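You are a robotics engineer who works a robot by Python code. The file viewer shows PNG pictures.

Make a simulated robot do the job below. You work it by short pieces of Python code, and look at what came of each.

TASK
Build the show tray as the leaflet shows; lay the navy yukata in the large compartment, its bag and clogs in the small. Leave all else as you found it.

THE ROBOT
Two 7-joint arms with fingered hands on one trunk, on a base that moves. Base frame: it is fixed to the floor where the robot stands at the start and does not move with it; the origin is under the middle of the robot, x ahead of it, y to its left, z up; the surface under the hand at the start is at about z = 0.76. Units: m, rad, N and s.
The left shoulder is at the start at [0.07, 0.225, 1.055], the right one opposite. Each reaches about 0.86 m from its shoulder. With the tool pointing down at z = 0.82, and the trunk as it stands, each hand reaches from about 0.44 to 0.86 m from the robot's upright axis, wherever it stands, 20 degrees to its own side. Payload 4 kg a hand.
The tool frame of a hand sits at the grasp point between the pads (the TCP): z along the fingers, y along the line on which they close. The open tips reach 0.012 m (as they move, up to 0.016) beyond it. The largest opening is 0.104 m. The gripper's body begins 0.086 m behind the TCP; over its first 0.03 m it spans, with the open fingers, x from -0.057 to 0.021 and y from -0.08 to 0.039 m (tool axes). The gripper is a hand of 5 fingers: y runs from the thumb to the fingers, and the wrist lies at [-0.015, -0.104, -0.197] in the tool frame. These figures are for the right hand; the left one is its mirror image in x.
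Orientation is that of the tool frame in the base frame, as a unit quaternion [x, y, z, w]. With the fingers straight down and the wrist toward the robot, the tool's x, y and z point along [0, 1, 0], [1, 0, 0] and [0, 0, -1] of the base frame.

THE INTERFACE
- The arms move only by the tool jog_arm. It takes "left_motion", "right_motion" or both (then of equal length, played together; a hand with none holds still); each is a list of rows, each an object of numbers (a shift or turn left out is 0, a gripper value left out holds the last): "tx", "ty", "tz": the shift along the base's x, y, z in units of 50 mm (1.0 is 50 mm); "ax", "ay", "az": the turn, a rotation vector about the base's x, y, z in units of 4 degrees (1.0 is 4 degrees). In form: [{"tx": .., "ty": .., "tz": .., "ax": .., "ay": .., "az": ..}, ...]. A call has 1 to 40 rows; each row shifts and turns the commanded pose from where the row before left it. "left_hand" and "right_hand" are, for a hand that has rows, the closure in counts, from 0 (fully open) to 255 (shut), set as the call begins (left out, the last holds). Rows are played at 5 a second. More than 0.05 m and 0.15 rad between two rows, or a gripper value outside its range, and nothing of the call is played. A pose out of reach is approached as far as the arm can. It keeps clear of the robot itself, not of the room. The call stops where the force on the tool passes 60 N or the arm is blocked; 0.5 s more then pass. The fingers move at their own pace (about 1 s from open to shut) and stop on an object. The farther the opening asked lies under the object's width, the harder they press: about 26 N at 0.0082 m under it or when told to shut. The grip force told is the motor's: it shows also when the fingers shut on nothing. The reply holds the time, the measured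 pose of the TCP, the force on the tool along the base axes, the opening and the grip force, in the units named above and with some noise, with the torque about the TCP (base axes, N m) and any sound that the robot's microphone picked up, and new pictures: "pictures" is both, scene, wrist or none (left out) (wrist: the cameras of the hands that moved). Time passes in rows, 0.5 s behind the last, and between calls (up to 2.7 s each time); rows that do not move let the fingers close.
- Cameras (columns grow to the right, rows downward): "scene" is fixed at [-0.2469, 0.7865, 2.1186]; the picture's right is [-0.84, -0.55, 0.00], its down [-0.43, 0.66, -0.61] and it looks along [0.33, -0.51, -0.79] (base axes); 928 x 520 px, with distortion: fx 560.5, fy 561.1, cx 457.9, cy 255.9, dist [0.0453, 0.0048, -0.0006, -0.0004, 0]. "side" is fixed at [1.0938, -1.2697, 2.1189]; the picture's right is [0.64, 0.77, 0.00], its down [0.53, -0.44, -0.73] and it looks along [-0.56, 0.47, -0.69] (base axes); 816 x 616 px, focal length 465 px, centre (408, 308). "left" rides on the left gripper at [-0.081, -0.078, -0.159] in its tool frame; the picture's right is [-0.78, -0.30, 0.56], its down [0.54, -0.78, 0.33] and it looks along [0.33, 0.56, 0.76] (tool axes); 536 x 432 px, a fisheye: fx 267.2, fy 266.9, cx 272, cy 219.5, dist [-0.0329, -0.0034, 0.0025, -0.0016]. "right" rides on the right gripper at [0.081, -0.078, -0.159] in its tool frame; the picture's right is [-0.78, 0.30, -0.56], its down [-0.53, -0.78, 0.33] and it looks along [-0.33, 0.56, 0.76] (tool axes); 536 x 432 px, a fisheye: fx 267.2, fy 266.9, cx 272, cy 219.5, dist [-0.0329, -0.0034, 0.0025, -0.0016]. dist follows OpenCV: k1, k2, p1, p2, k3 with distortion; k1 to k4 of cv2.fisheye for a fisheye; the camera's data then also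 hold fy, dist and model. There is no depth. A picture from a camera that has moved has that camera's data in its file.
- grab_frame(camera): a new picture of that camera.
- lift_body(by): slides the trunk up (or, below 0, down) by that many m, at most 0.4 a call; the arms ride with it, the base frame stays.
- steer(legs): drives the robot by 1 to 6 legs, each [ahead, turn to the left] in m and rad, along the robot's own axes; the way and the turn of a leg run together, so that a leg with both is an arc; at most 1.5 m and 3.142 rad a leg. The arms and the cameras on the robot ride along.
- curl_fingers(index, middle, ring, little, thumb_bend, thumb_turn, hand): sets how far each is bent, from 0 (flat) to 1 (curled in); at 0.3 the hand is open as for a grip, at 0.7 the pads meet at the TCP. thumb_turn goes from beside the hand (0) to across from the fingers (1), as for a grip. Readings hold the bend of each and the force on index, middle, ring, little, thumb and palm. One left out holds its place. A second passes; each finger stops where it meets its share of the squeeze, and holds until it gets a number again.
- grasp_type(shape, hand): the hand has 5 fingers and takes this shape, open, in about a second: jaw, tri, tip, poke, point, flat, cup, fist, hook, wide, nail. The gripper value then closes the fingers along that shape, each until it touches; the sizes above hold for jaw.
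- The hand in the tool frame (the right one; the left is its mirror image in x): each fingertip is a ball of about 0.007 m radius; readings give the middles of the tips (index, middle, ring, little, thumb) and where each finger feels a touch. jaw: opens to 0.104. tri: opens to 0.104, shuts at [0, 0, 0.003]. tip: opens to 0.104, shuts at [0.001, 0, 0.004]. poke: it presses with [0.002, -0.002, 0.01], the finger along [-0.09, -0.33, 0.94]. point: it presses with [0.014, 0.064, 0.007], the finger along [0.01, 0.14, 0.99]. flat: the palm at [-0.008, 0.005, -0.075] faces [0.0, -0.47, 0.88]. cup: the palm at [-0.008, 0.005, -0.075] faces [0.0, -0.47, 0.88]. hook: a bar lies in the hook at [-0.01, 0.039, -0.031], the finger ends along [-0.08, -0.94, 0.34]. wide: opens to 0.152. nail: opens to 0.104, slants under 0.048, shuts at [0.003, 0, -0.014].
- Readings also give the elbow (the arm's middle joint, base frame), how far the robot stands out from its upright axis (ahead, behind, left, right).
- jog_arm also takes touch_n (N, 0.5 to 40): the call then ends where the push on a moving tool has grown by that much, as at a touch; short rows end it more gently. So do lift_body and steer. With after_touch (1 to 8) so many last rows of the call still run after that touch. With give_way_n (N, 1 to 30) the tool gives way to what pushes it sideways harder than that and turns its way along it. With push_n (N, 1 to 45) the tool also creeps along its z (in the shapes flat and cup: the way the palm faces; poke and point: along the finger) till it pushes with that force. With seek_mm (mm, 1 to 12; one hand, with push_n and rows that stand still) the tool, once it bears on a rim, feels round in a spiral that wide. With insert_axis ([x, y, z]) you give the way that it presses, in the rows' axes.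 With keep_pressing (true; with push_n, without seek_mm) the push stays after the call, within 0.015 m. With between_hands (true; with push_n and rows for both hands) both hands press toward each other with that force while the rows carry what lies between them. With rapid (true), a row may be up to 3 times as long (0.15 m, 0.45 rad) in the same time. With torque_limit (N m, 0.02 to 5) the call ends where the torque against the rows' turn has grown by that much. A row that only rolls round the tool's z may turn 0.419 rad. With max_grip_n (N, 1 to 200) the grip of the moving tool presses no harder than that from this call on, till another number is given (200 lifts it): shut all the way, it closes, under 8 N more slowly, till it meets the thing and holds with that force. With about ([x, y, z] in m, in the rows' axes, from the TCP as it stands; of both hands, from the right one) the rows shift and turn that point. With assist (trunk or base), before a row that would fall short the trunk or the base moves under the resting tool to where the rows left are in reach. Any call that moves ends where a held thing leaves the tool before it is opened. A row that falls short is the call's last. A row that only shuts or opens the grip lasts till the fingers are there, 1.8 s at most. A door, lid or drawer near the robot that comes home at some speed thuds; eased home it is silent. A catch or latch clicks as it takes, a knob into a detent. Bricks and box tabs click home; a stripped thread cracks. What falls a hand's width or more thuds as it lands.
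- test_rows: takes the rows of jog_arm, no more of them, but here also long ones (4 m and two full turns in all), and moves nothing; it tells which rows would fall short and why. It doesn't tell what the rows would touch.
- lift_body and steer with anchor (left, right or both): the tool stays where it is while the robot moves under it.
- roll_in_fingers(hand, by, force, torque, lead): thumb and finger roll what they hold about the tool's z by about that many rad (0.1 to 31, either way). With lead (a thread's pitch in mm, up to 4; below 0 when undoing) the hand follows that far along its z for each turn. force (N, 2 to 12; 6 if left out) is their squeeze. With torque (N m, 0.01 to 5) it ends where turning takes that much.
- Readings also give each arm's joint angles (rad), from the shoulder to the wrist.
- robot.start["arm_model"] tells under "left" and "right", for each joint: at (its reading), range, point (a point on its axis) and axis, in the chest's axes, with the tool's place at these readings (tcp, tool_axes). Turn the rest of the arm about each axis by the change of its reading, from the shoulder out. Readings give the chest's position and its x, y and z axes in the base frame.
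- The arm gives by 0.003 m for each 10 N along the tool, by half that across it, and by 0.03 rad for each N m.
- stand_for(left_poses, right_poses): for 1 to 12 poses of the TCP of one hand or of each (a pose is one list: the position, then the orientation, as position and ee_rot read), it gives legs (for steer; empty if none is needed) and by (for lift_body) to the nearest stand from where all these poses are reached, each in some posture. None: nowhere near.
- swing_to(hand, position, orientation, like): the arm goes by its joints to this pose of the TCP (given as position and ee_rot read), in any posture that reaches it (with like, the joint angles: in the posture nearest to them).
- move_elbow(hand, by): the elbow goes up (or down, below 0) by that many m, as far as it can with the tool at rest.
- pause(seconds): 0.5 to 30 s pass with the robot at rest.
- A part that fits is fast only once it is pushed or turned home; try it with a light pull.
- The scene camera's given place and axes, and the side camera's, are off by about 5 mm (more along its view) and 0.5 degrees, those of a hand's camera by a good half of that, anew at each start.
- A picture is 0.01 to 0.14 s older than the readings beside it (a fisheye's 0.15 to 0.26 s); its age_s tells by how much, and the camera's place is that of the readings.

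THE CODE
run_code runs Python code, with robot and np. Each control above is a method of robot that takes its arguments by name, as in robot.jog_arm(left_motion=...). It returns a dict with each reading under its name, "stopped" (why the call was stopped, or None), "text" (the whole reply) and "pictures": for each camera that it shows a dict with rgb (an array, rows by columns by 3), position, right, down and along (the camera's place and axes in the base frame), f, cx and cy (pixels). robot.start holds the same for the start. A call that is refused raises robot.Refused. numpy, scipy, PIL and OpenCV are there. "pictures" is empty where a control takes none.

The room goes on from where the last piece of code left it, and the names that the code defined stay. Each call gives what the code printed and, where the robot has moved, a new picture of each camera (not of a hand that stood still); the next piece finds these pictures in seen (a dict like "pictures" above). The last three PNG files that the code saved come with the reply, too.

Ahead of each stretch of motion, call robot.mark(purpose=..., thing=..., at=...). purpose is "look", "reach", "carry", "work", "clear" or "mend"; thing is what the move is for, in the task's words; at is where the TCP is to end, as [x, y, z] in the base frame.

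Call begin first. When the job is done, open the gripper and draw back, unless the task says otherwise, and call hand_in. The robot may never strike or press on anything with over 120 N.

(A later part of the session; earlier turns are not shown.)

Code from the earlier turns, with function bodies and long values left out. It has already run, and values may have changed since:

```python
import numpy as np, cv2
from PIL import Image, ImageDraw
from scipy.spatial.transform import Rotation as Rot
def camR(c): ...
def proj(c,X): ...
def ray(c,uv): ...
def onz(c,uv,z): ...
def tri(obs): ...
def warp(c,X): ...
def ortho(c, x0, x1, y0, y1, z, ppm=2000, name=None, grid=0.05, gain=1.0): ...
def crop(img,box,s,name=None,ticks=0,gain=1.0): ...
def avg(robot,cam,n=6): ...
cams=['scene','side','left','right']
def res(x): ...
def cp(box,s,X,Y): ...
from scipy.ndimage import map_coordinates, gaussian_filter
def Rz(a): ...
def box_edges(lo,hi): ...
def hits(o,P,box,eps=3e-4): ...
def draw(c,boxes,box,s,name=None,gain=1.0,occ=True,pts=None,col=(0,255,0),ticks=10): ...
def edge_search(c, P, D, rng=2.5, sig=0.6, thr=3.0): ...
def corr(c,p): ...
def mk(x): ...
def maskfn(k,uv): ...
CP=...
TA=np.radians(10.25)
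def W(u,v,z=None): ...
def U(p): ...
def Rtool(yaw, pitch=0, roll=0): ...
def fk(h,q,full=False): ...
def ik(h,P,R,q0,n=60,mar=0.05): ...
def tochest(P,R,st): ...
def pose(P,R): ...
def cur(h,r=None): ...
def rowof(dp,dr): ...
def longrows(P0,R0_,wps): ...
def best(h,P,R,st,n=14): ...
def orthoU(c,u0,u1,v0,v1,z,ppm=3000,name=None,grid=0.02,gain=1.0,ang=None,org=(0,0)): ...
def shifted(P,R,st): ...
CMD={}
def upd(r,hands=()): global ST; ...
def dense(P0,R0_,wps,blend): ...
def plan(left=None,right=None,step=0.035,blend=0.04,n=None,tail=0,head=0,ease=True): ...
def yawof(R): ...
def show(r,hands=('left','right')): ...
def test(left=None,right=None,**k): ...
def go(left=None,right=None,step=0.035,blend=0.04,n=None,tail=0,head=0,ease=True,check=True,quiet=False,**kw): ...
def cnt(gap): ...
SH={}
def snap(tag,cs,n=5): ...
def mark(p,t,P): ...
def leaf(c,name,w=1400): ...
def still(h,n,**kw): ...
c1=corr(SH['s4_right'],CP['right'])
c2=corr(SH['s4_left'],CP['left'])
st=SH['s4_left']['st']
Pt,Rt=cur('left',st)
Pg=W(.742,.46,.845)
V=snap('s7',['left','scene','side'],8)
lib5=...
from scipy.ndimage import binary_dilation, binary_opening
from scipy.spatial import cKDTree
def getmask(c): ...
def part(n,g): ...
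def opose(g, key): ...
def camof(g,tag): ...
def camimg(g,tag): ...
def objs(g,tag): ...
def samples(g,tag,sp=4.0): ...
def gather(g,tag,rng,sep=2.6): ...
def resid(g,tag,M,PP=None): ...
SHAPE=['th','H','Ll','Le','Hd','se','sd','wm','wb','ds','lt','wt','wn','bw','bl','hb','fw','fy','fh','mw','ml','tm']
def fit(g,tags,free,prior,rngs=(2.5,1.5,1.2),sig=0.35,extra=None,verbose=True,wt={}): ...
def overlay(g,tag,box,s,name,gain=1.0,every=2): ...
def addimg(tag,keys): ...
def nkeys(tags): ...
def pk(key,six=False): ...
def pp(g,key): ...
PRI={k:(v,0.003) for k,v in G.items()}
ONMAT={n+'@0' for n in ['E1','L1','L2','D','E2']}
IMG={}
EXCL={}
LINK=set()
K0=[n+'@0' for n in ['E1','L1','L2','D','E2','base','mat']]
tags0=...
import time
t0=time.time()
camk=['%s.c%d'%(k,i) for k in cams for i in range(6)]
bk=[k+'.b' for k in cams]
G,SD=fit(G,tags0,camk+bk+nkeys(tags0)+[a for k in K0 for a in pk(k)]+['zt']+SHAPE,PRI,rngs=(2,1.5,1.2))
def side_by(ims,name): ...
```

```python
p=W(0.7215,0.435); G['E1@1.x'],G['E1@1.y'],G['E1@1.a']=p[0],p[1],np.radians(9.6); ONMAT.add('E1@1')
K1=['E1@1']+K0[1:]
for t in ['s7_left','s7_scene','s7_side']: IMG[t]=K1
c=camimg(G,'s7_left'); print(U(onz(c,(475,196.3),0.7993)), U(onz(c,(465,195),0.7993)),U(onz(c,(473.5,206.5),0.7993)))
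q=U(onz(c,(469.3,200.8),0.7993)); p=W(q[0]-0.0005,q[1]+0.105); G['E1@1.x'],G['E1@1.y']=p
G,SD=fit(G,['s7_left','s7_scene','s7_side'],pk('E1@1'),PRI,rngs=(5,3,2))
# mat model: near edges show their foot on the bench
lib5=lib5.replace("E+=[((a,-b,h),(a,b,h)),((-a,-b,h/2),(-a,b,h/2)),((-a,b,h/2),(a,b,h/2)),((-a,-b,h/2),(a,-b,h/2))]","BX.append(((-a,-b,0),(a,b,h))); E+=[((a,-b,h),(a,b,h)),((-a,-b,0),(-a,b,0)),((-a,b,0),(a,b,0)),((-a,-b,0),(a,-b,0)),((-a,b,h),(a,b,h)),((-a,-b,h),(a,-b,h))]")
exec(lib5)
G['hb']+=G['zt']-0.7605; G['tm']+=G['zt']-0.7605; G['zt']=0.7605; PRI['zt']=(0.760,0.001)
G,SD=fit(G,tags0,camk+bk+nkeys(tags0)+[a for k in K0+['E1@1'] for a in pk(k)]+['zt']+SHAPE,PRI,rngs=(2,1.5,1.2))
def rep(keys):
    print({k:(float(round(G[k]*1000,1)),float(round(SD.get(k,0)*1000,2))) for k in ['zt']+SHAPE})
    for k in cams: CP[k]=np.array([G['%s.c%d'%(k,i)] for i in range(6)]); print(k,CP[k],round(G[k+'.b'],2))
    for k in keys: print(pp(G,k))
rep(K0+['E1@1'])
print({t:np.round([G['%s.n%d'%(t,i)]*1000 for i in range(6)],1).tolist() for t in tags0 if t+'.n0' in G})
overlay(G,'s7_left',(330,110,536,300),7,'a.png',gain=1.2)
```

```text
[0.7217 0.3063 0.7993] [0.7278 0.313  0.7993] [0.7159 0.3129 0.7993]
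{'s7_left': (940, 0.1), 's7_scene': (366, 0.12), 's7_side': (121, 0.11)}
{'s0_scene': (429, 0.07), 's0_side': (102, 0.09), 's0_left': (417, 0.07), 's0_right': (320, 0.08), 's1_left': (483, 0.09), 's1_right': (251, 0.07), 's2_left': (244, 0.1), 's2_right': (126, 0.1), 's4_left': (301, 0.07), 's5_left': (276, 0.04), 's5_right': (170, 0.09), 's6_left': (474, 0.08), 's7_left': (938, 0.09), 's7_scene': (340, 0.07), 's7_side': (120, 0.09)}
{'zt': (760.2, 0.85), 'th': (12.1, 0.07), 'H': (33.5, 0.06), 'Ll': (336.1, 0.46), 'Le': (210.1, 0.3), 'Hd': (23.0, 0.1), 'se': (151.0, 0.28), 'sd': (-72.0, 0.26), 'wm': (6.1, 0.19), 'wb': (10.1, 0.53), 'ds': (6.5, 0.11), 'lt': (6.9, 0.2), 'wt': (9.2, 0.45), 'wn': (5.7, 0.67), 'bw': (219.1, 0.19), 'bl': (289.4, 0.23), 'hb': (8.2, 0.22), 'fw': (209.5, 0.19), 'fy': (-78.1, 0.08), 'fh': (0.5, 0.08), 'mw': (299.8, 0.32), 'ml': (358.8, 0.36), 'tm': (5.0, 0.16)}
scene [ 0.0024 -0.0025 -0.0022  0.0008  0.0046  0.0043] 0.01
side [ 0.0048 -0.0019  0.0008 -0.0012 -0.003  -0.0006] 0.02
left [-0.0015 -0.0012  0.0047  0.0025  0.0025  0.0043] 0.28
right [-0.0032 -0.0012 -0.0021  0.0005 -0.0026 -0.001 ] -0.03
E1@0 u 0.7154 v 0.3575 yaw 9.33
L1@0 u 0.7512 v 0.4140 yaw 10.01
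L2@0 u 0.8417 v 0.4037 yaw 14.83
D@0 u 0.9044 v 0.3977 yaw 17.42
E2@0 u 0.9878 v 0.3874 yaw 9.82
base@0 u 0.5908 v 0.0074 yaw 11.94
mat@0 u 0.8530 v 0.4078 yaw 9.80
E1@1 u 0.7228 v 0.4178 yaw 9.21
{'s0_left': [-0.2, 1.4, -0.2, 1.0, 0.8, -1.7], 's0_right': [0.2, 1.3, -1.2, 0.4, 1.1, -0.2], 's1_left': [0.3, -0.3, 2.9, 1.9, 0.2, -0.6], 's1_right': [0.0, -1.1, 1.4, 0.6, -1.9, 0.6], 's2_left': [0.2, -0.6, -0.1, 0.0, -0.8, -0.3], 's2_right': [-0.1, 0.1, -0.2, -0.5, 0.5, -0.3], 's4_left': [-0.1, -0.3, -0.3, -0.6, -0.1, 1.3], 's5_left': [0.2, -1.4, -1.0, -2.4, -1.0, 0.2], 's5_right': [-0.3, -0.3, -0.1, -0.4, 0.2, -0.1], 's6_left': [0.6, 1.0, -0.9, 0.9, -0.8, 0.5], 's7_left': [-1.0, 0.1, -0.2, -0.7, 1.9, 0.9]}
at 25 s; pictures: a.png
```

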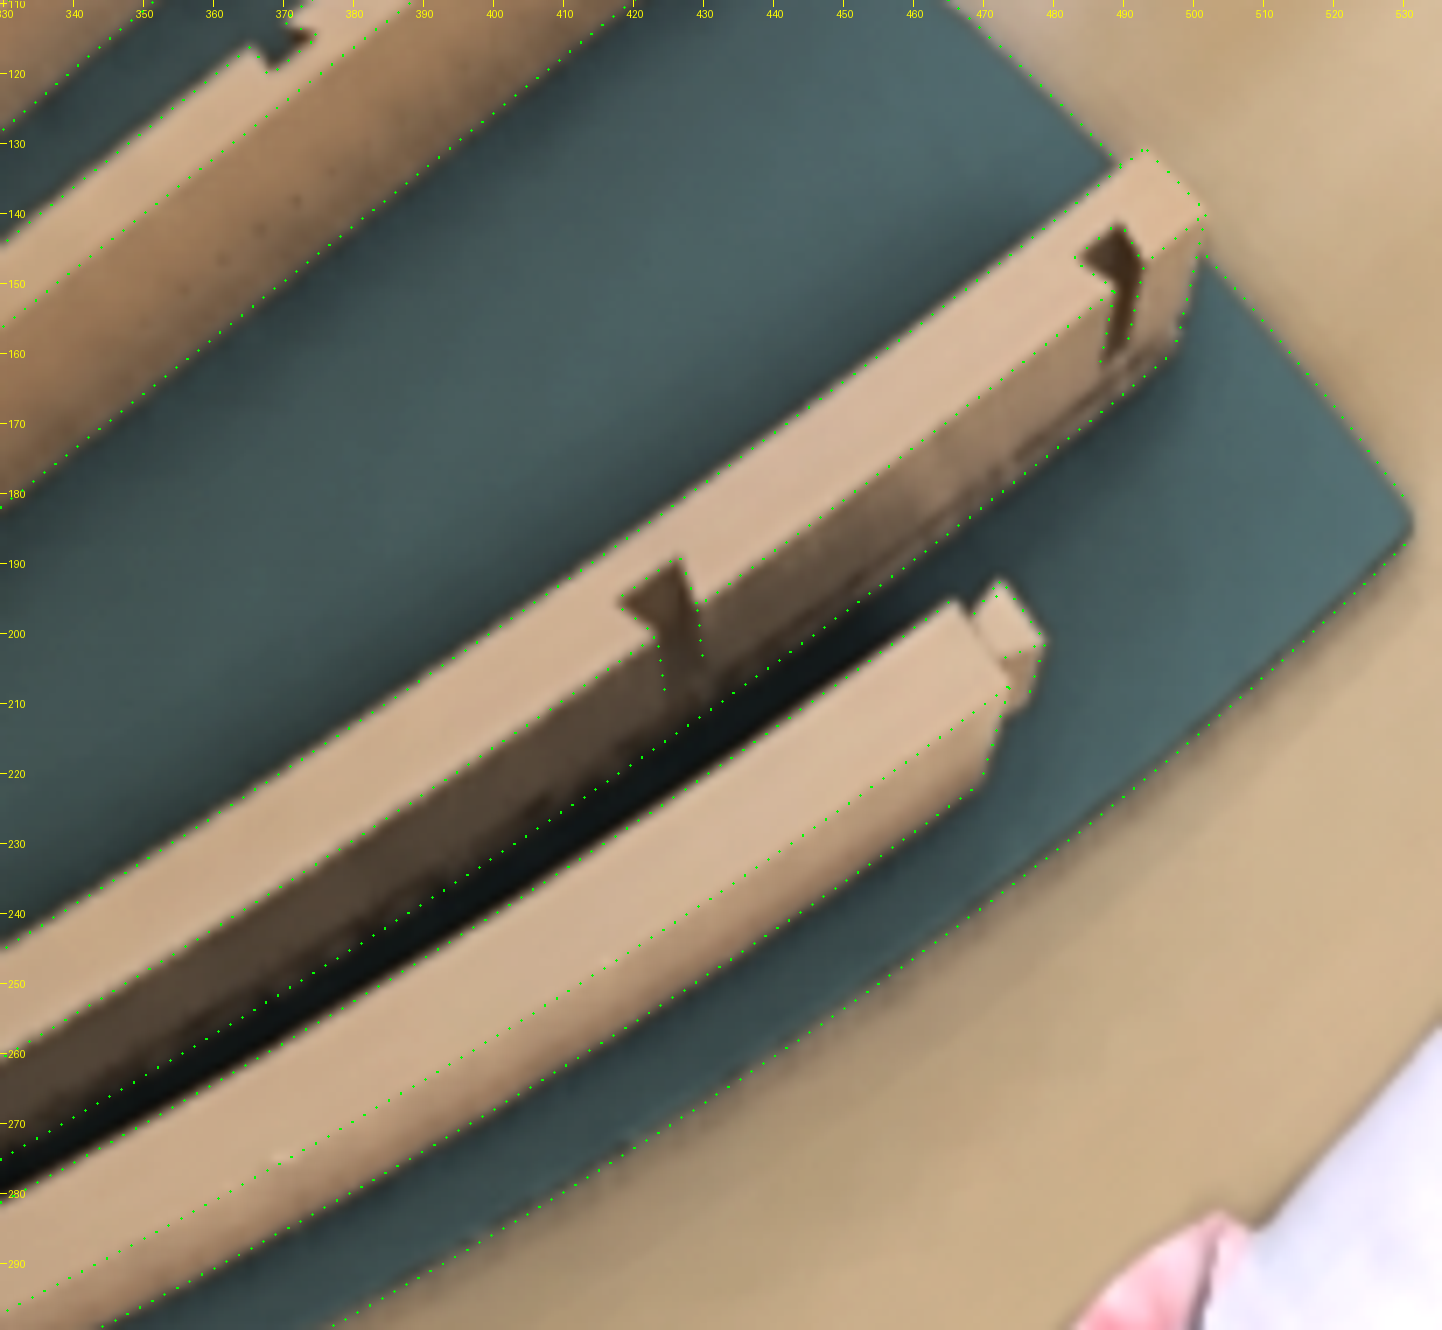

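```python
for k in list(PRI):
    if '.n' in k: PRI[k]=(0,0.0009 if int(k[-1])<3 else 0.0013)
lib5=lib5.replace("(0,0.0005 if i<3 else 0.001)","(0,0.0009 if i<3 else 0.0013)"); exec(lib5)
G,SD=fit(G,tags0,camk+bk+nkeys(tags0)+[a for k in K0+['E1@1'] for a in pk(k)]+['zt']+SHAPE,PRI,rngs=(1.2,))
rep(K0+['E1@1'])
def opos(key,loc=(0,0,0)):
    R,t=opose(G,key); return R@np.array(loc)+t
def oyaw(key): return np.degrees(G[key+'.a'])
Pg=opos('L2@0',(0,0,0.022)); Rg=Rtool(oyaw('L2@0')); print(Pg)
mark('reach','front long rail',Pg)
r=go([(Pg+[0,0,0.052],Rg),(Pg+[0,0,0.035],Rg)],blend=0.015,left_hand=cnt(0.034),tail=1)
V=snap('s8',['left','scene'],6); addimg('s8_left',K1)
G,SD=fit(G,['s8_left'],nkeys(['s8_left']),PRI,rngs=(3,2,1.2)); print([round(G[k]*1000,1) for k in nkeys(['s8_left'])])
Pt,Rt=cur('left'); tips=Pt+np.array(r['left_fingertips'])@Rt.T
im=overlay(G,'s8_left',(170,40,536,400),3.8,None,1.2); d=ImageDraw.Draw(im)
for u,w in (proj(corr(SH['s8_left'],CP['left']),tips)-[170,40]+.5)*3.8: d.ellipse([u-3,w-3,u+3,w+3],outline=(255,0,0))
im.save('a.png')
```

```text
{'s0_scene': (430, 0.06), 's0_side': (102, 0.12), 's0_left': (416, 0.08), 's0_right': (320, 0.08), 's1_left': (482, 0.08), 's1_right': (250, 0.07), 's2_left': (245, 0.09), 's2_right': (126, 0.09), 's4_left': (302, 0.08), 's5_left': (277, 0.04), 's5_right': (170, 0.09), 's6_left': (474, 0.08), 's7_left': (937, 0.09), 's7_scene': (341, 0.07), 's7_side': (120, 0.09)}
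{'zt': (760.2, 0.86), 'th': (12.1, 0.07), 'H': (33.5, 0.07), 'Ll': (335.8, 0.52), 'Le': (210.0, 0.33), 'Hd': (23.0, 0.1), 'se': (150.9, 0.3), 'sd': (-71.9, 0.27), 'wm': (6.1, 0.19), 'wb': (10.1, 0.53), 'ds': (6.5, 0.11), 'lt': (6.9, 0.19), 'wt': (9.1, 0.44), 'wn': (5.7, 0.64), 'bw': (219.1, 0.25), 'bl': (289.4, 0.31), 'hb': (8.2, 0.23), 'fw': (209.5, 0.24), 'fy': (-78.1, 0.09), 'fh': (0.5, 0.08), 'mw': (299.5, 0.39), 'ml': (358.4, 0.45), 'tm': (5.0, 0.17)}
scene [ 0.0016 -0.0019 -0.0019  0.0004  0.0038  0.0044] 0.0
side [ 0.0055 -0.002   0.0012 -0.0014 -0.0025 -0.0011] 0.0
left [-0.0012 -0.0009  0.0044  0.0024  0.002   0.0042] 0.28
right [-0.0031 -0.0009 -0.0023  0.0011 -0.0021 -0.0008] -0.03
E1@0 u 0.7148 v 0.3572 yaw 9.32
L1@0 u 0.7506 v 0.4136 yaw 10.01
L2@0 u 0.8410 v 0.4033 yaw 14.85
D@0 u 0.9036 v 0.3973 yaw 17.43
E2@0 u 0.9869 v 0.3870 yaw 9.84
base@0 u 0.5902 v 0.0072 yaw 11.94
mat@0 u 0.8523 v 0.4073 yaw 9.80
E1@1 u 0.7223 v 0.4175 yaw 9.20
[0.7558 0.5465 0.7872]
  > left joints allow a turn about the tool's z of: [0.349, -1.222]
left uvz [0.8401 0.4051 0.8199] yaw 14.95 err mm [-0.9  1.8 -2.3] rot [-0.15  0.33  0.11] F [0.1 0.2 0. ] M [-0.06 -0.02 -0.04] gap 0.0341 grip 0.1 [0.0, 0.0, 0.1, 0.1, 0.0, 0.0] elbow [0.43 0.38 1.05]
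t 26.8 base [0.0828, -0.0009, 0.001] chest z 1.1764
{'s8_left': (808, 0.1)}
[np.float64(-1.9), np.float64(-1.9), np.float64(-0.2), np.float64(3.5), np.float64(-1.4), np.float64(-0.5)]
at 27 s; pictures: scene, left, side, a.png
```

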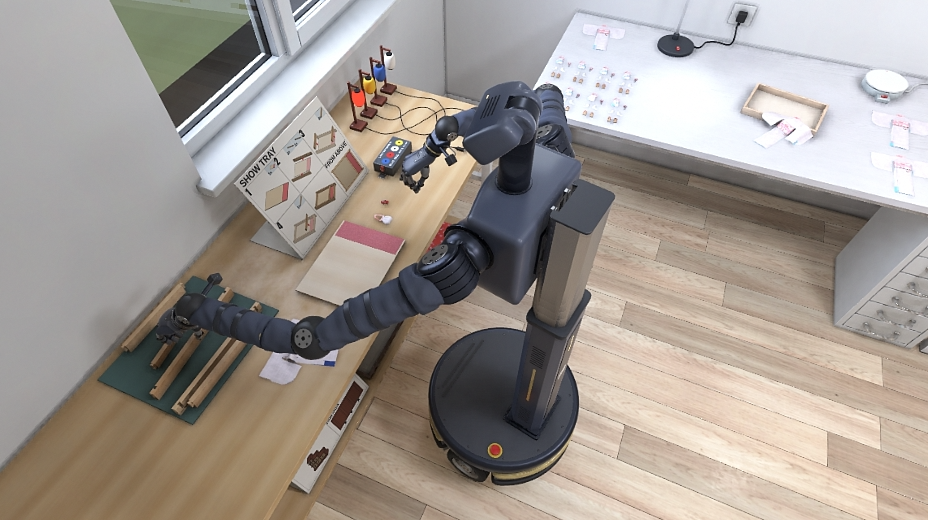

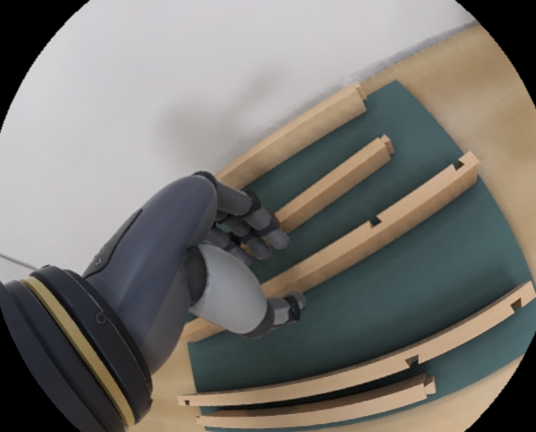

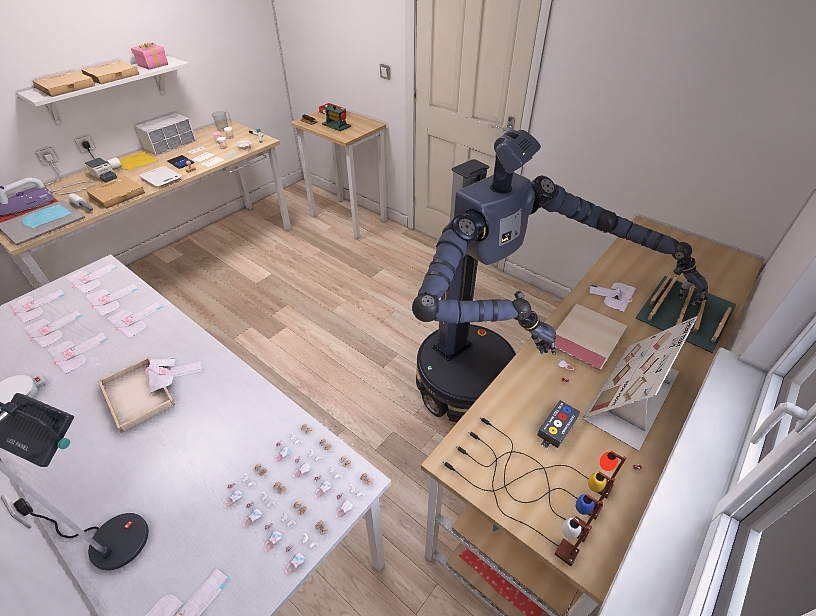

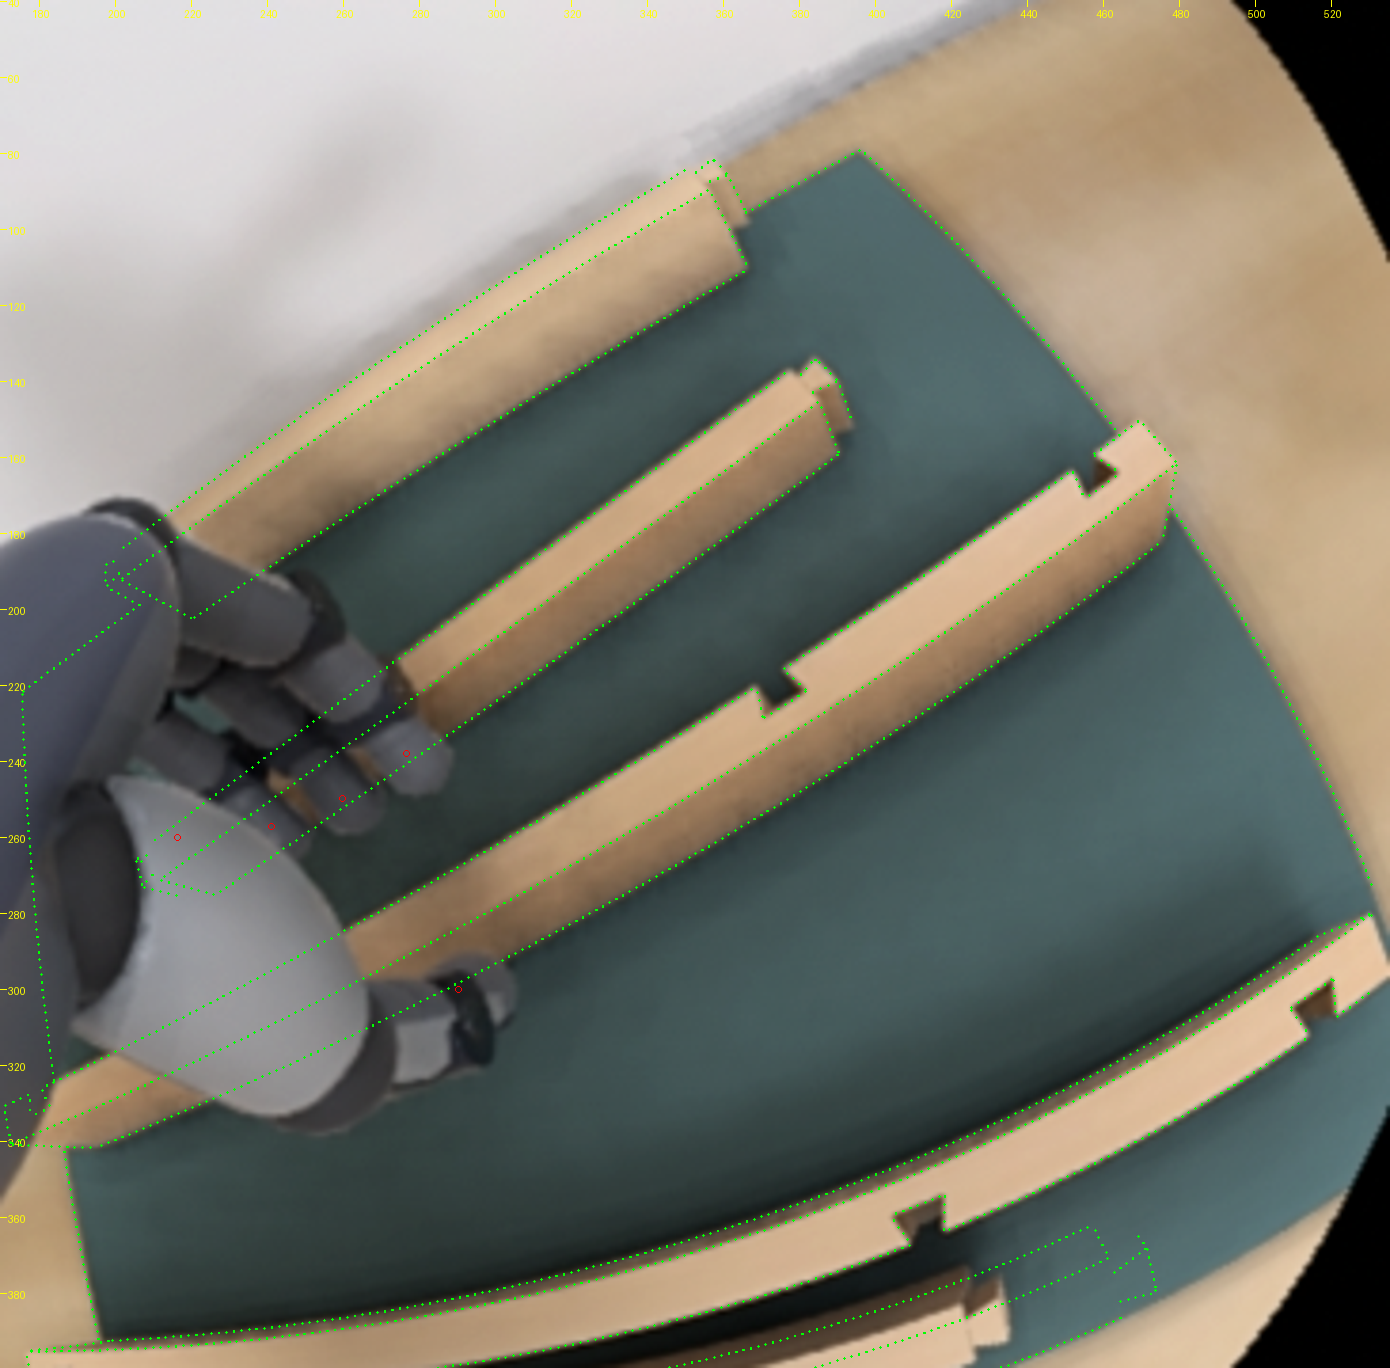

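```python
def mounts():
    out={}
    for h in('left','right'):
        ps=[];Rs=[]
        for t,c in SH.items():
            if c['cam']==h and not t.startswith(('s1_',)):
                P,R=cur(h,c['st']); ps.append(R.T@(c['position']-P)); Rs.append(R.T@camR(c).T)
        ps=np.array(ps); out[h]=(np.median(ps,0),Rot.from_matrix(np.array(Rs)).mean().as_matrix()); print(h,np.median(ps,0),ps.std(0),len(ps))
    return out
MT=mounts()
def tcp_from(tag,g=None):
    g=g or G; c=SH[tag]; h=c['cam']; cf=camof(g,tag); p=np.array([g['%s.c%d'%(h,i)] for i in range(6)])
    Rn=Rot.from_rotvec(p[3:]).as_matrix().T@camR(cf); pos=cf['position']-Rn.T@p[:3]
    Rt=Rn.T@MT[h][1].T; return pos-Rt@MT[h][0],Rt
for t in IMG:
    if SH[t]['cam'] in('left','right'):
        P,R=tcp_from(t); Pm,Rm=cur(SH[t]['cam'],SH[t]['st']); print(t,np.round(Rz(-TA)@(P-Pm)*1000,1),np.round(np.degrees(Rot.from_matrix(R@Rm.T).as_rotvec()),2))
print(U(tcp_from('s8_left')[0]))
CMD['left']=((cur('left')[0]+tcp_from('s8_left')[0])/2,CMD['left'][1])
r=go([(Pg,Rg)],n=4)
r=still('left',6,left_hand=255); print(r['left_fingertips'])
r=still('left',2)
V=snap('s9',['left'],6)
```

```text
left [-0.0802 -0.0788 -0.1591] [0.0012 0.0007 0.0006] 8
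right [ 0.0796 -0.0779 -0.158 ] [0.0008 0.0002 0.0002] 5
s0_left [-1.3 -0.4 -0.7] [0.04 0.08 0.11]
s0_right [-1.2  2.   0.8] [0.1  0.01 0.01]
s1_left [ 1.9 -0.3 -3.3] [-0.04  0.14  0.06]
s1_right [ 1.4  2.1 -0.8] [0.04 0.04 0.01]
s2_left [0.4 0.6 0.3] [-0.11 -0.04  0.01]
s2_right [-0.6  0.1  0.2] [0.04 0.02 0.01]
s4_left [ 0.4 -0.6 -0.8] [ 0.1   0.02 -0.03]
s5_left [ 0.4 -1.4  0.3] [ 0.06  0.05 -0.07]
s5_right [-0.6  0.6  0.1] [ 0.03 -0.01  0.01]
s6_left [-0.2  1.5  0.3] [-0.   -0.04 -0.05]
s7_left [-0.2  0.9  0.3] [-0.06 -0.03  0.09]
s8_left [ 0.5 -0.5  2. ] [-0.02 -0.01  0.08]
[0.8406 0.4046 0.8219]
  > left joints allow a turn about the tool's z of: [0.175, -1.047]
left uvz [0.8414 0.4037 0.7867] yaw 14.95 err mm [ 0.4  0.5 -0.5] rot [-0.15  0.17  0.11] F [0.3 1.4 0.6] M [-0.02  0.    0.04] gap 0.0341 grip 0.1 [0.1, 0.0, 0.0, 0.0, 0.0, 0.0] elbow [0.43 0.37 1.04]
t 28.0 base [0.0828, -0.0009, 0.001] chest z 1.1764
  > left joints allow a turn about the tool's z of: [0.175, -1.047]
left uvz [0.8411 0.4039 0.7869] yaw 14.95 err mm [ 0.1  0.6 -0.3] rot [-0.15  0.17  0.11] F [ 0.   0.  -0.5] M [0.01 0.01 0.04] gap 0.005 grip 25.5 [16.2, 7.1, 1.4, 0.0, 24.5, 0.1] elbow [0.43 0.37 1.04]
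t 30.6 base [0.0828, -0.0009, 0.001] chest z 1.1764
[[-0.0028, 0.0112, 0.0041], [0.0108, 0.0086, 0.0024], [0.0273, 0.0059, 0.0002], [0.0421, 0.0036, -0.0121], [-0.0021, -0.0098, 0.0021]]
  > left joints allow a turn about the tool's z of: [0.175, -1.047]
left uvz [0.8411 0.404  0.787 ] yaw 15.11 err mm [ 0.1  0.7 -0.2] rot [-0.15  0.17  0.27] F [-0.3  0.1  0.2] M [0.04 0.02 0.05] gap 0.0047 grip 26.1 [17.2, 6.2, 2.3, 0.4, 25.9, 0.1] elbow [0.43 0.37 1.04]
t 31.1 base [0.0828, -0.0009, 0.001] chest z 1.1764
at 31 s; pictures: scene, left, side
```

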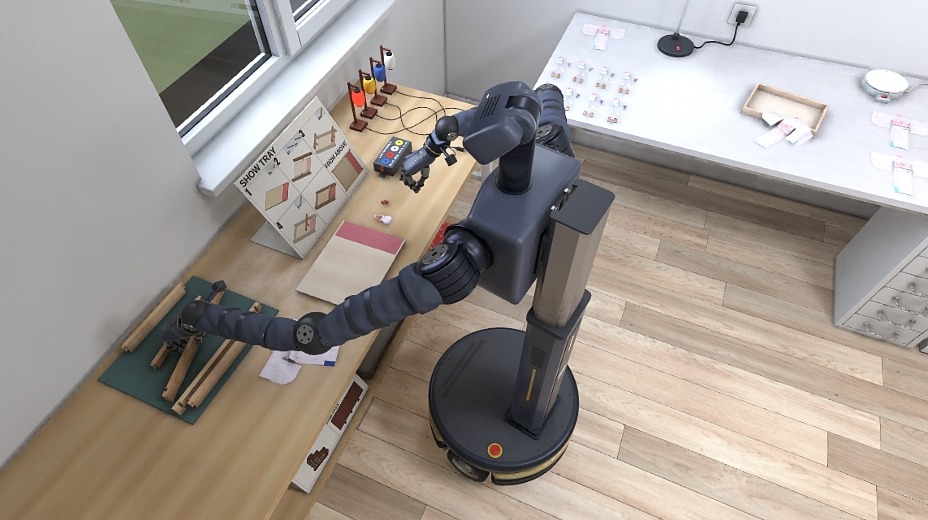

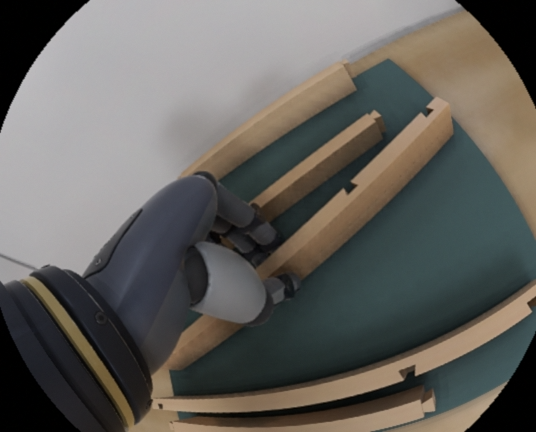

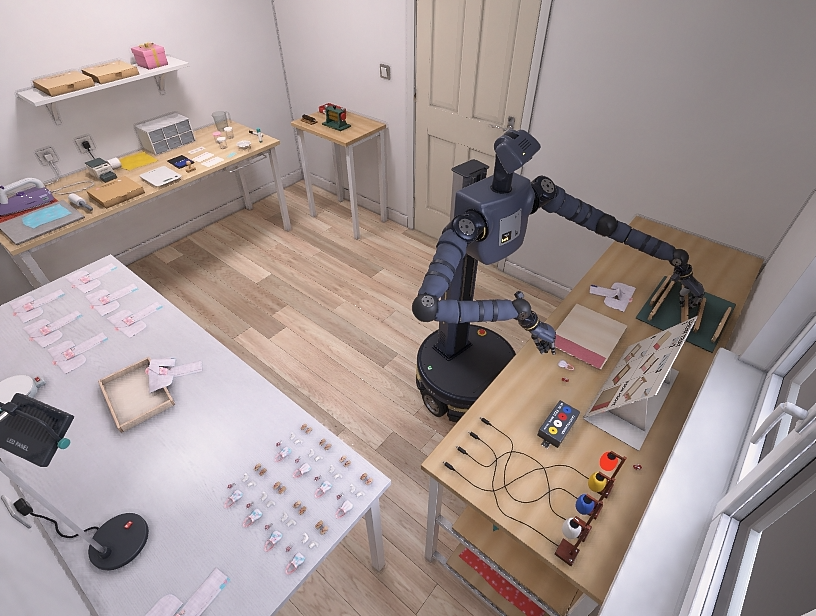

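```python
def newpose(key,P,yaw,six=False,onmat=False,z=0.):
    G[key+'.x'],G[key+'.y'],G[key+'.a']=P[0],P[1],np.radians(yaw)
    if six: G[key+'.z']=z; G[key+'.rx']=0.; G[key+'.ry']=0.
    if onmat: ONMAT.add(key)
c=corr(SH['s8_left'],CP['left']); c=camimg(G,'s8_left'); print(U(onz(c,(434.5,385),0.7987)))
q=U(onz(c,(434.5,385),0.7987)); newpose('E1@2',W(q[0]-0.002,q[1]+0.1115),9.2,onmat=True)
K2=['E1@2']+K0[1:]; IMG['s8_left']=K2; addimg('s8_scene',K2); IMG['s7_scene']=K0[1:]; IMG['s7_side']=K0[1:]
G,SD=fit(G,['s8_left','s8_scene'],pk('E1@2'),PRI,rngs=(6,4,2,1.2)); print(pp(G,'E1@2'))
c=corr(SH['s9_left'],CP['left']); a=onz(c,(441,96),0.7987); print(U(a))
d=a[:2]-opos('L2@0')[:2]; yaw=np.degrees(np.arctan2(d[1],d[0]))+90-2; print(yaw)
newpose('L2@1',opos('L2@0'),yaw,True,True)
addimg('s9_left',['E1@2','L1@0','L2@1','D@0','E2@0','mat@0'])
G,SD=fit(G,['s9_left'],nkeys(['s9_left'])+pk('L2@1'),PRI,rngs=(6,4,2))
G,SD=fit(G,['s9_left'],nkeys(['s9_left'])+pk('L2@1',True),PRI,rngs=(4,2,1.2)); print(pp(G,'L2@1'),[round(SD[k]*1000,2) for k in pk('L2@1',True)])
overlay(G,'s9_left',(140,40,536,432),3.5,'a.png',1.2)
```

```text
[0.7248 0.3319 0.7987]
{'s8_left': (928, 0.09), 's8_scene': (311, 0.07)}
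E1@2 u 0.7256 v 0.4438 yaw 9.23
[0.8922 0.2384 0.7987]
25.49671936480172
{'s9_left': (885, 0.11)}
{'s9_left': (975, 0.1)}
L2@1 u 0.8396 v 0.4015 yaw 26.34 z 0.0002 rx -0.05 ry 4.22 [np.float64(0.11), np.float64(0.11), np.float64(0.72), np.float64(0.19), np.float64(1.34), np.float64(1.82)]
at 31 s; pictures: a.png
```

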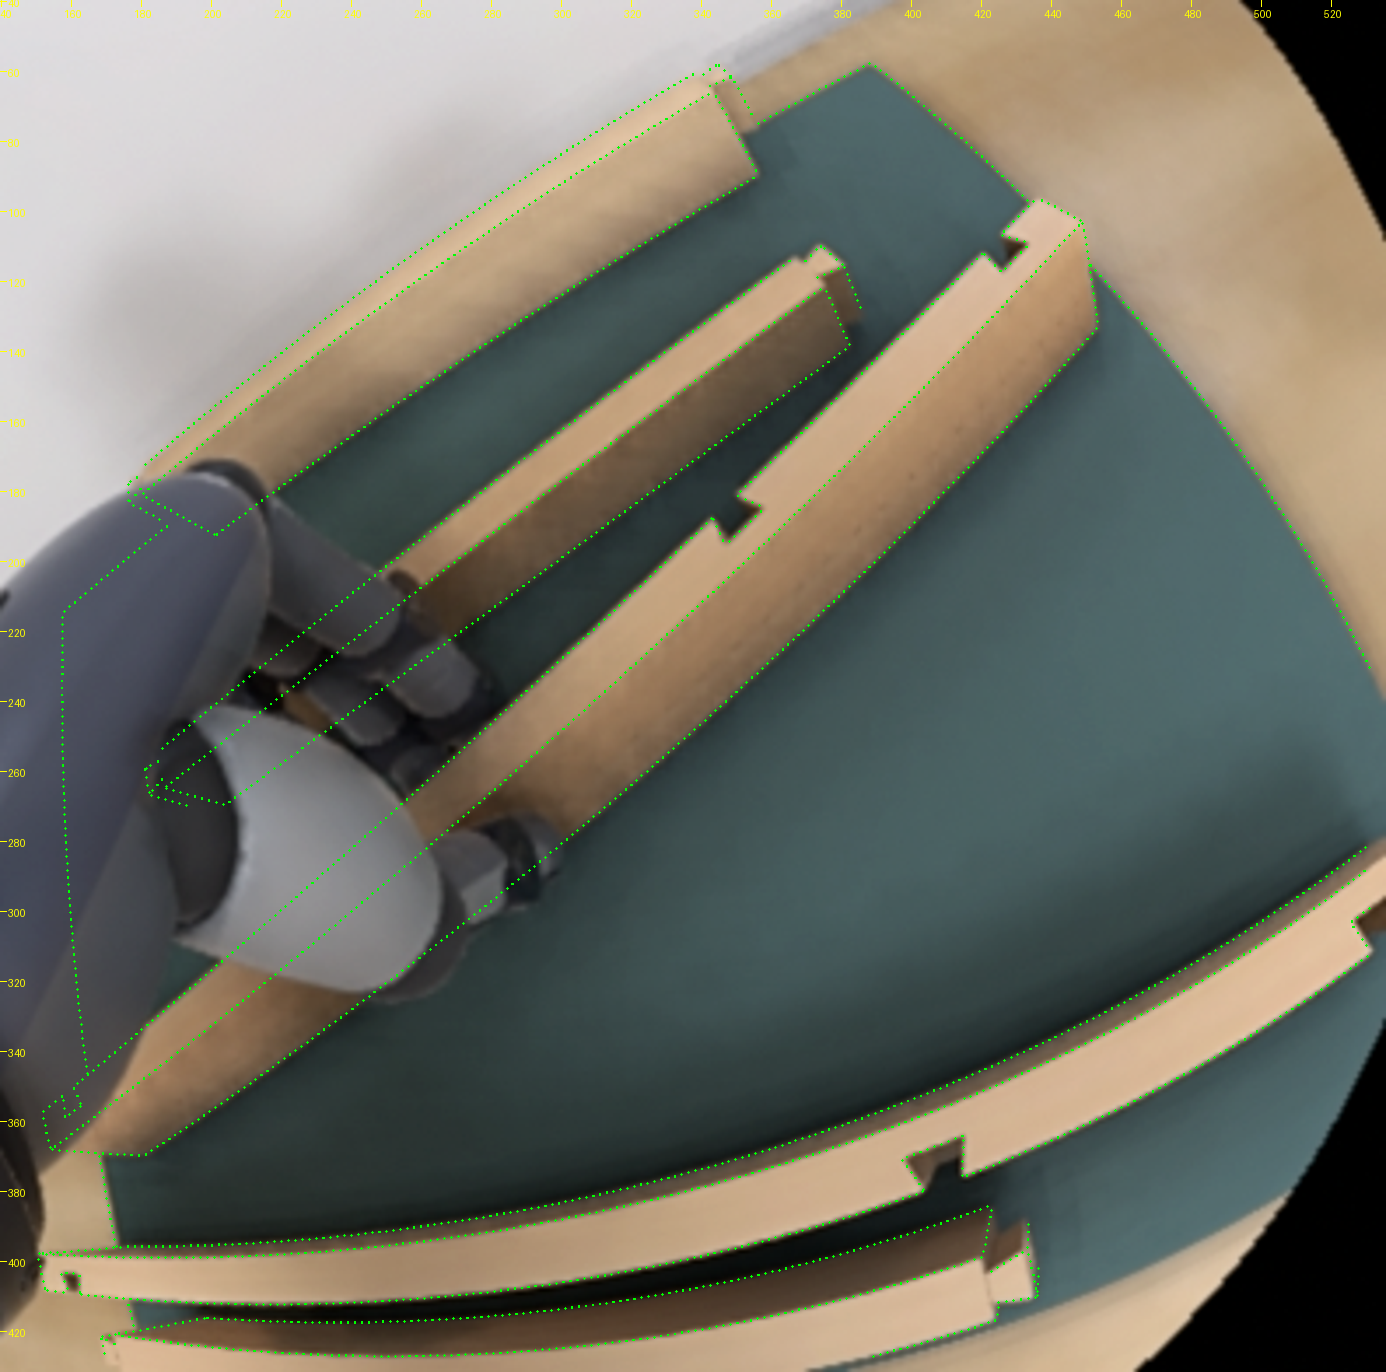

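```python
def plan(left=None,right=None,step=0.035,blend=0.04,n=None,tail=0,head=0,ease=True):
    D={h:dense(*CMD[h],w,blend) for h,w in (('left',left),('right',right)) if w}
    N={}
    for h,(o,s) in D.items():
        L=s[-1]; N[h]=n if n else max(1,int(np.ceil(L/step)))+(2 if ease and L>2*step else 0)
    nm=max(N.values()); rows={}; z=rowof(np.zeros(3),np.zeros(3))
    for h,(o,s) in D.items():
        m=N[h] if not SYNC else nm; w=np.ones(m)
        if ease and m>=5: w[0]=w[-1]=0.3; w[1]=w[-2]=0.7
        f=np.r_[0,np.cumsum(w)]/w.sum()
        Q=np.stack([np.interp(f*s[-1],s,o[:,k]) for k in range(6)],1); RR=Rot.from_rotvec(Q[:,3:]/0.3)
        rows[h+'_motion']=[z]*head+[rowof(Q[i+1,:3]-Q[i,:3],(RR[i+1]*RR[i].inv()).as_rotvec()) for i in range(m)]+[z]*(tail+nm-m)
    return rows
SYNC=False
def inhand(tag,key):
    P,R=tcp_from(tag); Ro,to=opose(G,key); return R.T@(to-P),R.T@Ro
def tcp_for(IH,Ro,to):
    R=Ro@IH[1].T; return to-R@IH[0],R
BASE='base@0'
def btarget(x,y,z=0,dyaw=0,key=None):
    R,t=opose(G,key or BASE); R=Rz(np.arctan2(R[1,0],R[0,0])); t=np.array([t[0],t[1],G['zt']]); return R@Rz(np.radians(dyaw)),t+R@np.array([x,y,z])
IH=inhand('s9_left','L2@1'); print(IH[0])
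Pt,Rt=tcp_for(IH,*btarget(-0.124,0,0.008)); print(U(Pt),yawof(Rt))
P0,R0c=CMD['left']
wl=[(P0+[0,0,0.062],R0c),(W(.56,.30,.85),Rt),(W(.475,.12,.83),Rt),(Pt+[0,0,0.02],Rt),(Pt,Rt)]
Ph=btarget(0.05,-0.02,0.035)[1]; Rh=Rtool(80)
wr=[(W(.60,-.12,.86),Rtool(70)),(Ph+[0,0,0.025],Rh),(Ph,Rh)]
print(test(wl,wr),len(plan(wl,wr)['left_motion']))
```

```text
[-0.0027 -0.0017  0.0223]
[0.4668 0.0059 0.7905] 0.6101023454734426
every row is in reach 22
at 31 s; pictures: scene, side
```

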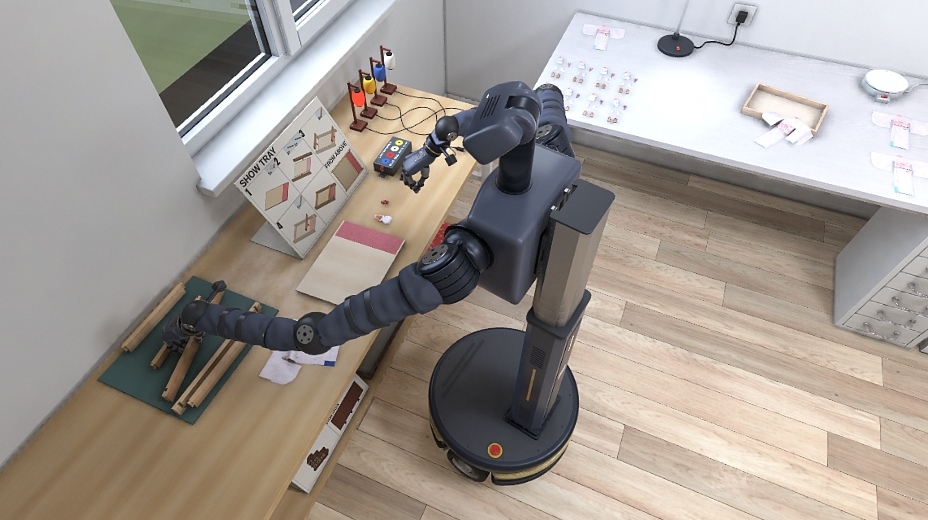

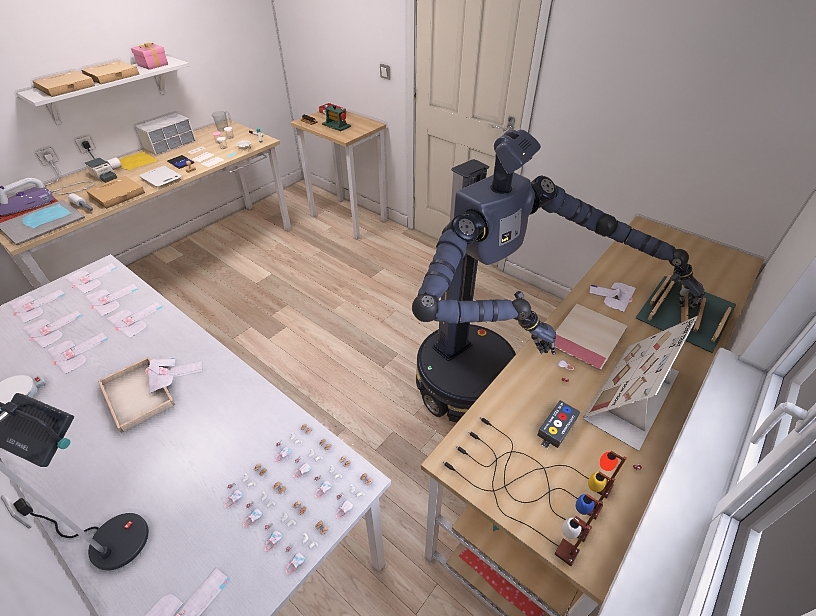

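```python
Pt,Rt=tcp_for(IH,*btarget(-0.124,0,0.02))
wl=[(P0+[0,0,0.065],R0c),(W(.56,.30,.85),Rt),(W(.475,.12,.825),Rt),(Pt,Rt)]
mark('carry','front long rail',tcp_for(IH,*btarget(-0.119,0,0))[0])
r=go(wl,wr,blend=0.03,tail=3)
print(r['left_fingertips'],r['right_fingertips'])
V=snap('s10',cams,6)
```

```text
> left joints allow a turn about the tool's z of: [5.061, -0.873]
  > right joints allow a turn about the tool's z of: [2.094, -0.698]
left uvz [0.4678 0.0057 0.8036] yaw 0.71 err mm [ 1.  -0.3  1.1] rot [-0.03  0.42  0.09] F [-0.9  0.4  0.1] M [-0.02 -0.02  0.02] gap 0.0041 grip 26.5 [15.2, 6.5, 1.5, 0.3, 23.8, 0.1] elbow [0.31 0.33 0.9 ]
right uvz [ 0.6412 -0.0123  0.7952] yaw 80.13 err mm [ 0.4 -1.   0. ] rot [0.06 0.22 0.13] F [-0.5  0.4  0.6] M [0.02 0.02 0.  ] gap 0.0 grip 26.2 [0.0, 0.1, 0.0, 0.0, 0.1, 0.0] elbow [ 0.39 -0.32  1.02]
t 36.2 base [0.0828, -0.0009, 0.001] chest z 1.1782
[[-0.0043, 0.0098, 0.0041], [0.0111, 0.0081, 0.0035], [0.0278, 0.0056, 0.0004], [0.0429, 0.0059, -0.0116], [0.0014, -0.0116, 0.0023]] [[0.0053, 0.004, 0.0045], [-0.0092, 0.0023, 0.0028], [-0.0272, 0.0037, -0.0002], [-0.043, 0.0406, -0.0109], [0.0, -0.0006, 0.0007]]
at 36 s; pictures: scene, right, left, side
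```

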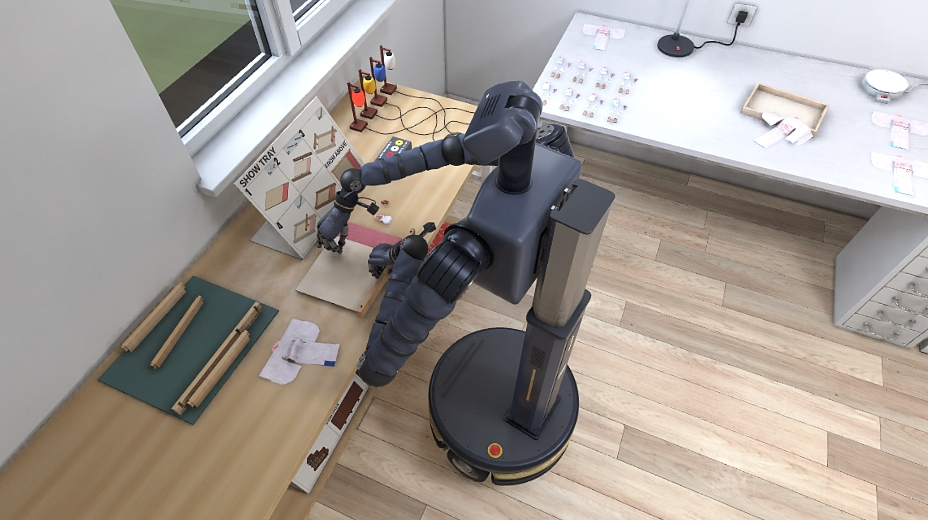

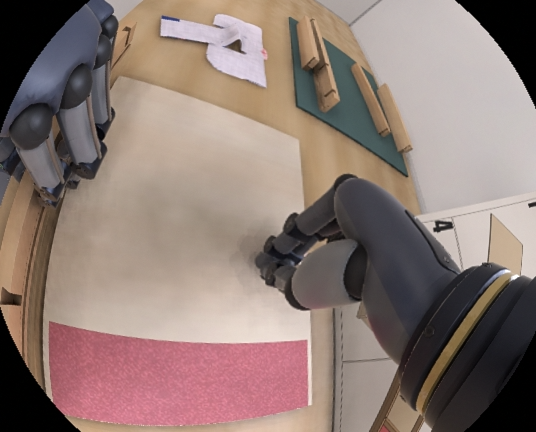

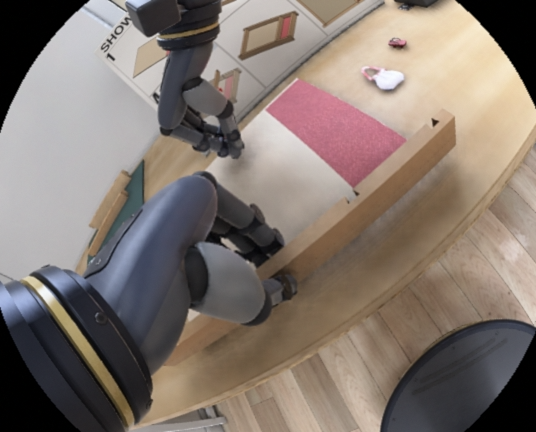

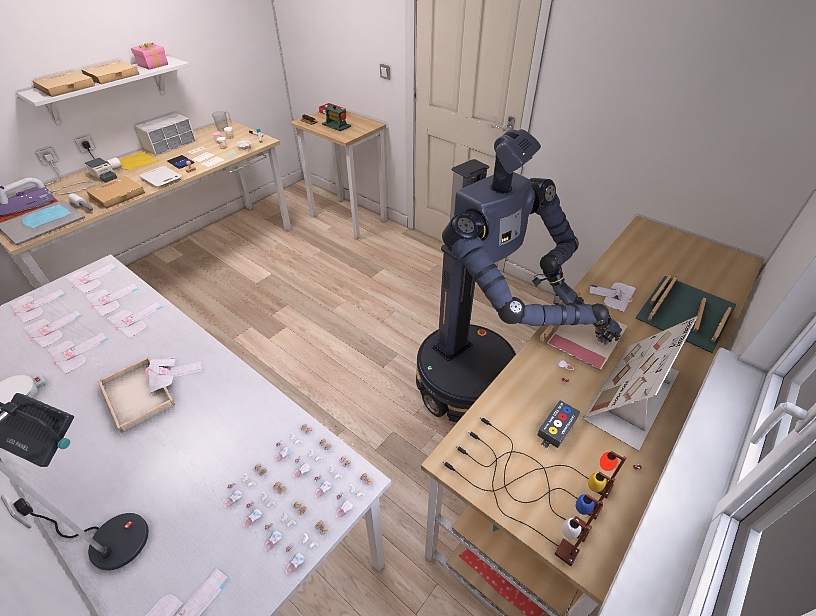

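```python
def setpose(key,Ro,to):
    a=np.arctan2(-Ro[0,1],Ro[1,1]); rv=Rot.from_matrix(Rz(-a)@Ro).as_rotvec()
    G[key+'.x'],G[key+'.y'],G[key+'.a']=to[0],to[1],a+rv[2]; G[key+'.z']=to[2]-G['zt']; G[key+'.rx'],G[key+'.ry']=rv[:2]
def held(key,h,IH):
    P,R=cur(h); setpose(key,R@IH[1],P+R@IH[0])
def rel(key,base=None):
    Rb,tb=opose(G,base or BASE); Ro,to=opose(G,key); d=Rb.T@(to-tb); rv=np.degrees(Rot.from_matrix(Rb.T@Ro).as_rotvec())
    print(key,'rel. base mm',np.round(d*1000,2),'rot deg',np.round(rv,2)); return d,rv
held('L2@2','left',IH)
KM=['E1@2','L1@0','D@0','E2@0','mat@0']
tg=['s10_'+k for k in cams]
for t in tg: addimg(t,KM+['base@0','L2@2'])
EXCL['s10_side']=[(650,312,699,345)]
G,SD=fit(G,tg,nkeys(tg)+pk('L2@2',True),PRI,rngs=(5,3,2,1.2)); rel('L2@2'); print([round(SD[k]*1000,2) for k in pk('L2@2',True)])
print([round(G[k]*1000,1) for k in nkeys(tg)])
overlay(G,'s10_left',(140,60,480,380),4,'a.png',1.2); overlay(G,'s10_right',(0,0,340,432),3.3,'b.png',1.1)
```

```text
{'s10_scene': (373, 0.07), 's10_side': (83, 0.08), 's10_left': (136, 0.19), 's10_right': (594, 0.17)}
L2@2 rel. base mm [-124.55   -1.78   21.62] rot deg [-0.1   1.99 -1.06]
[np.float64(0.1), np.float64(0.19), np.float64(0.56), np.float64(0.22), np.float64(1.42), np.float64(2.09)]
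[np.float64(0.0), np.float64(0.9), np.float64(-1.3), np.float64(-0.2), np.float64(-2.6), np.float64(1.3), np.float64(-0.5), np.float64(-0.1), np.float64(-0.1), np.float64(2.7), np.float64(-2.1), np.float64(1.3)]
at 36 s; pictures: a.png, b.png
```

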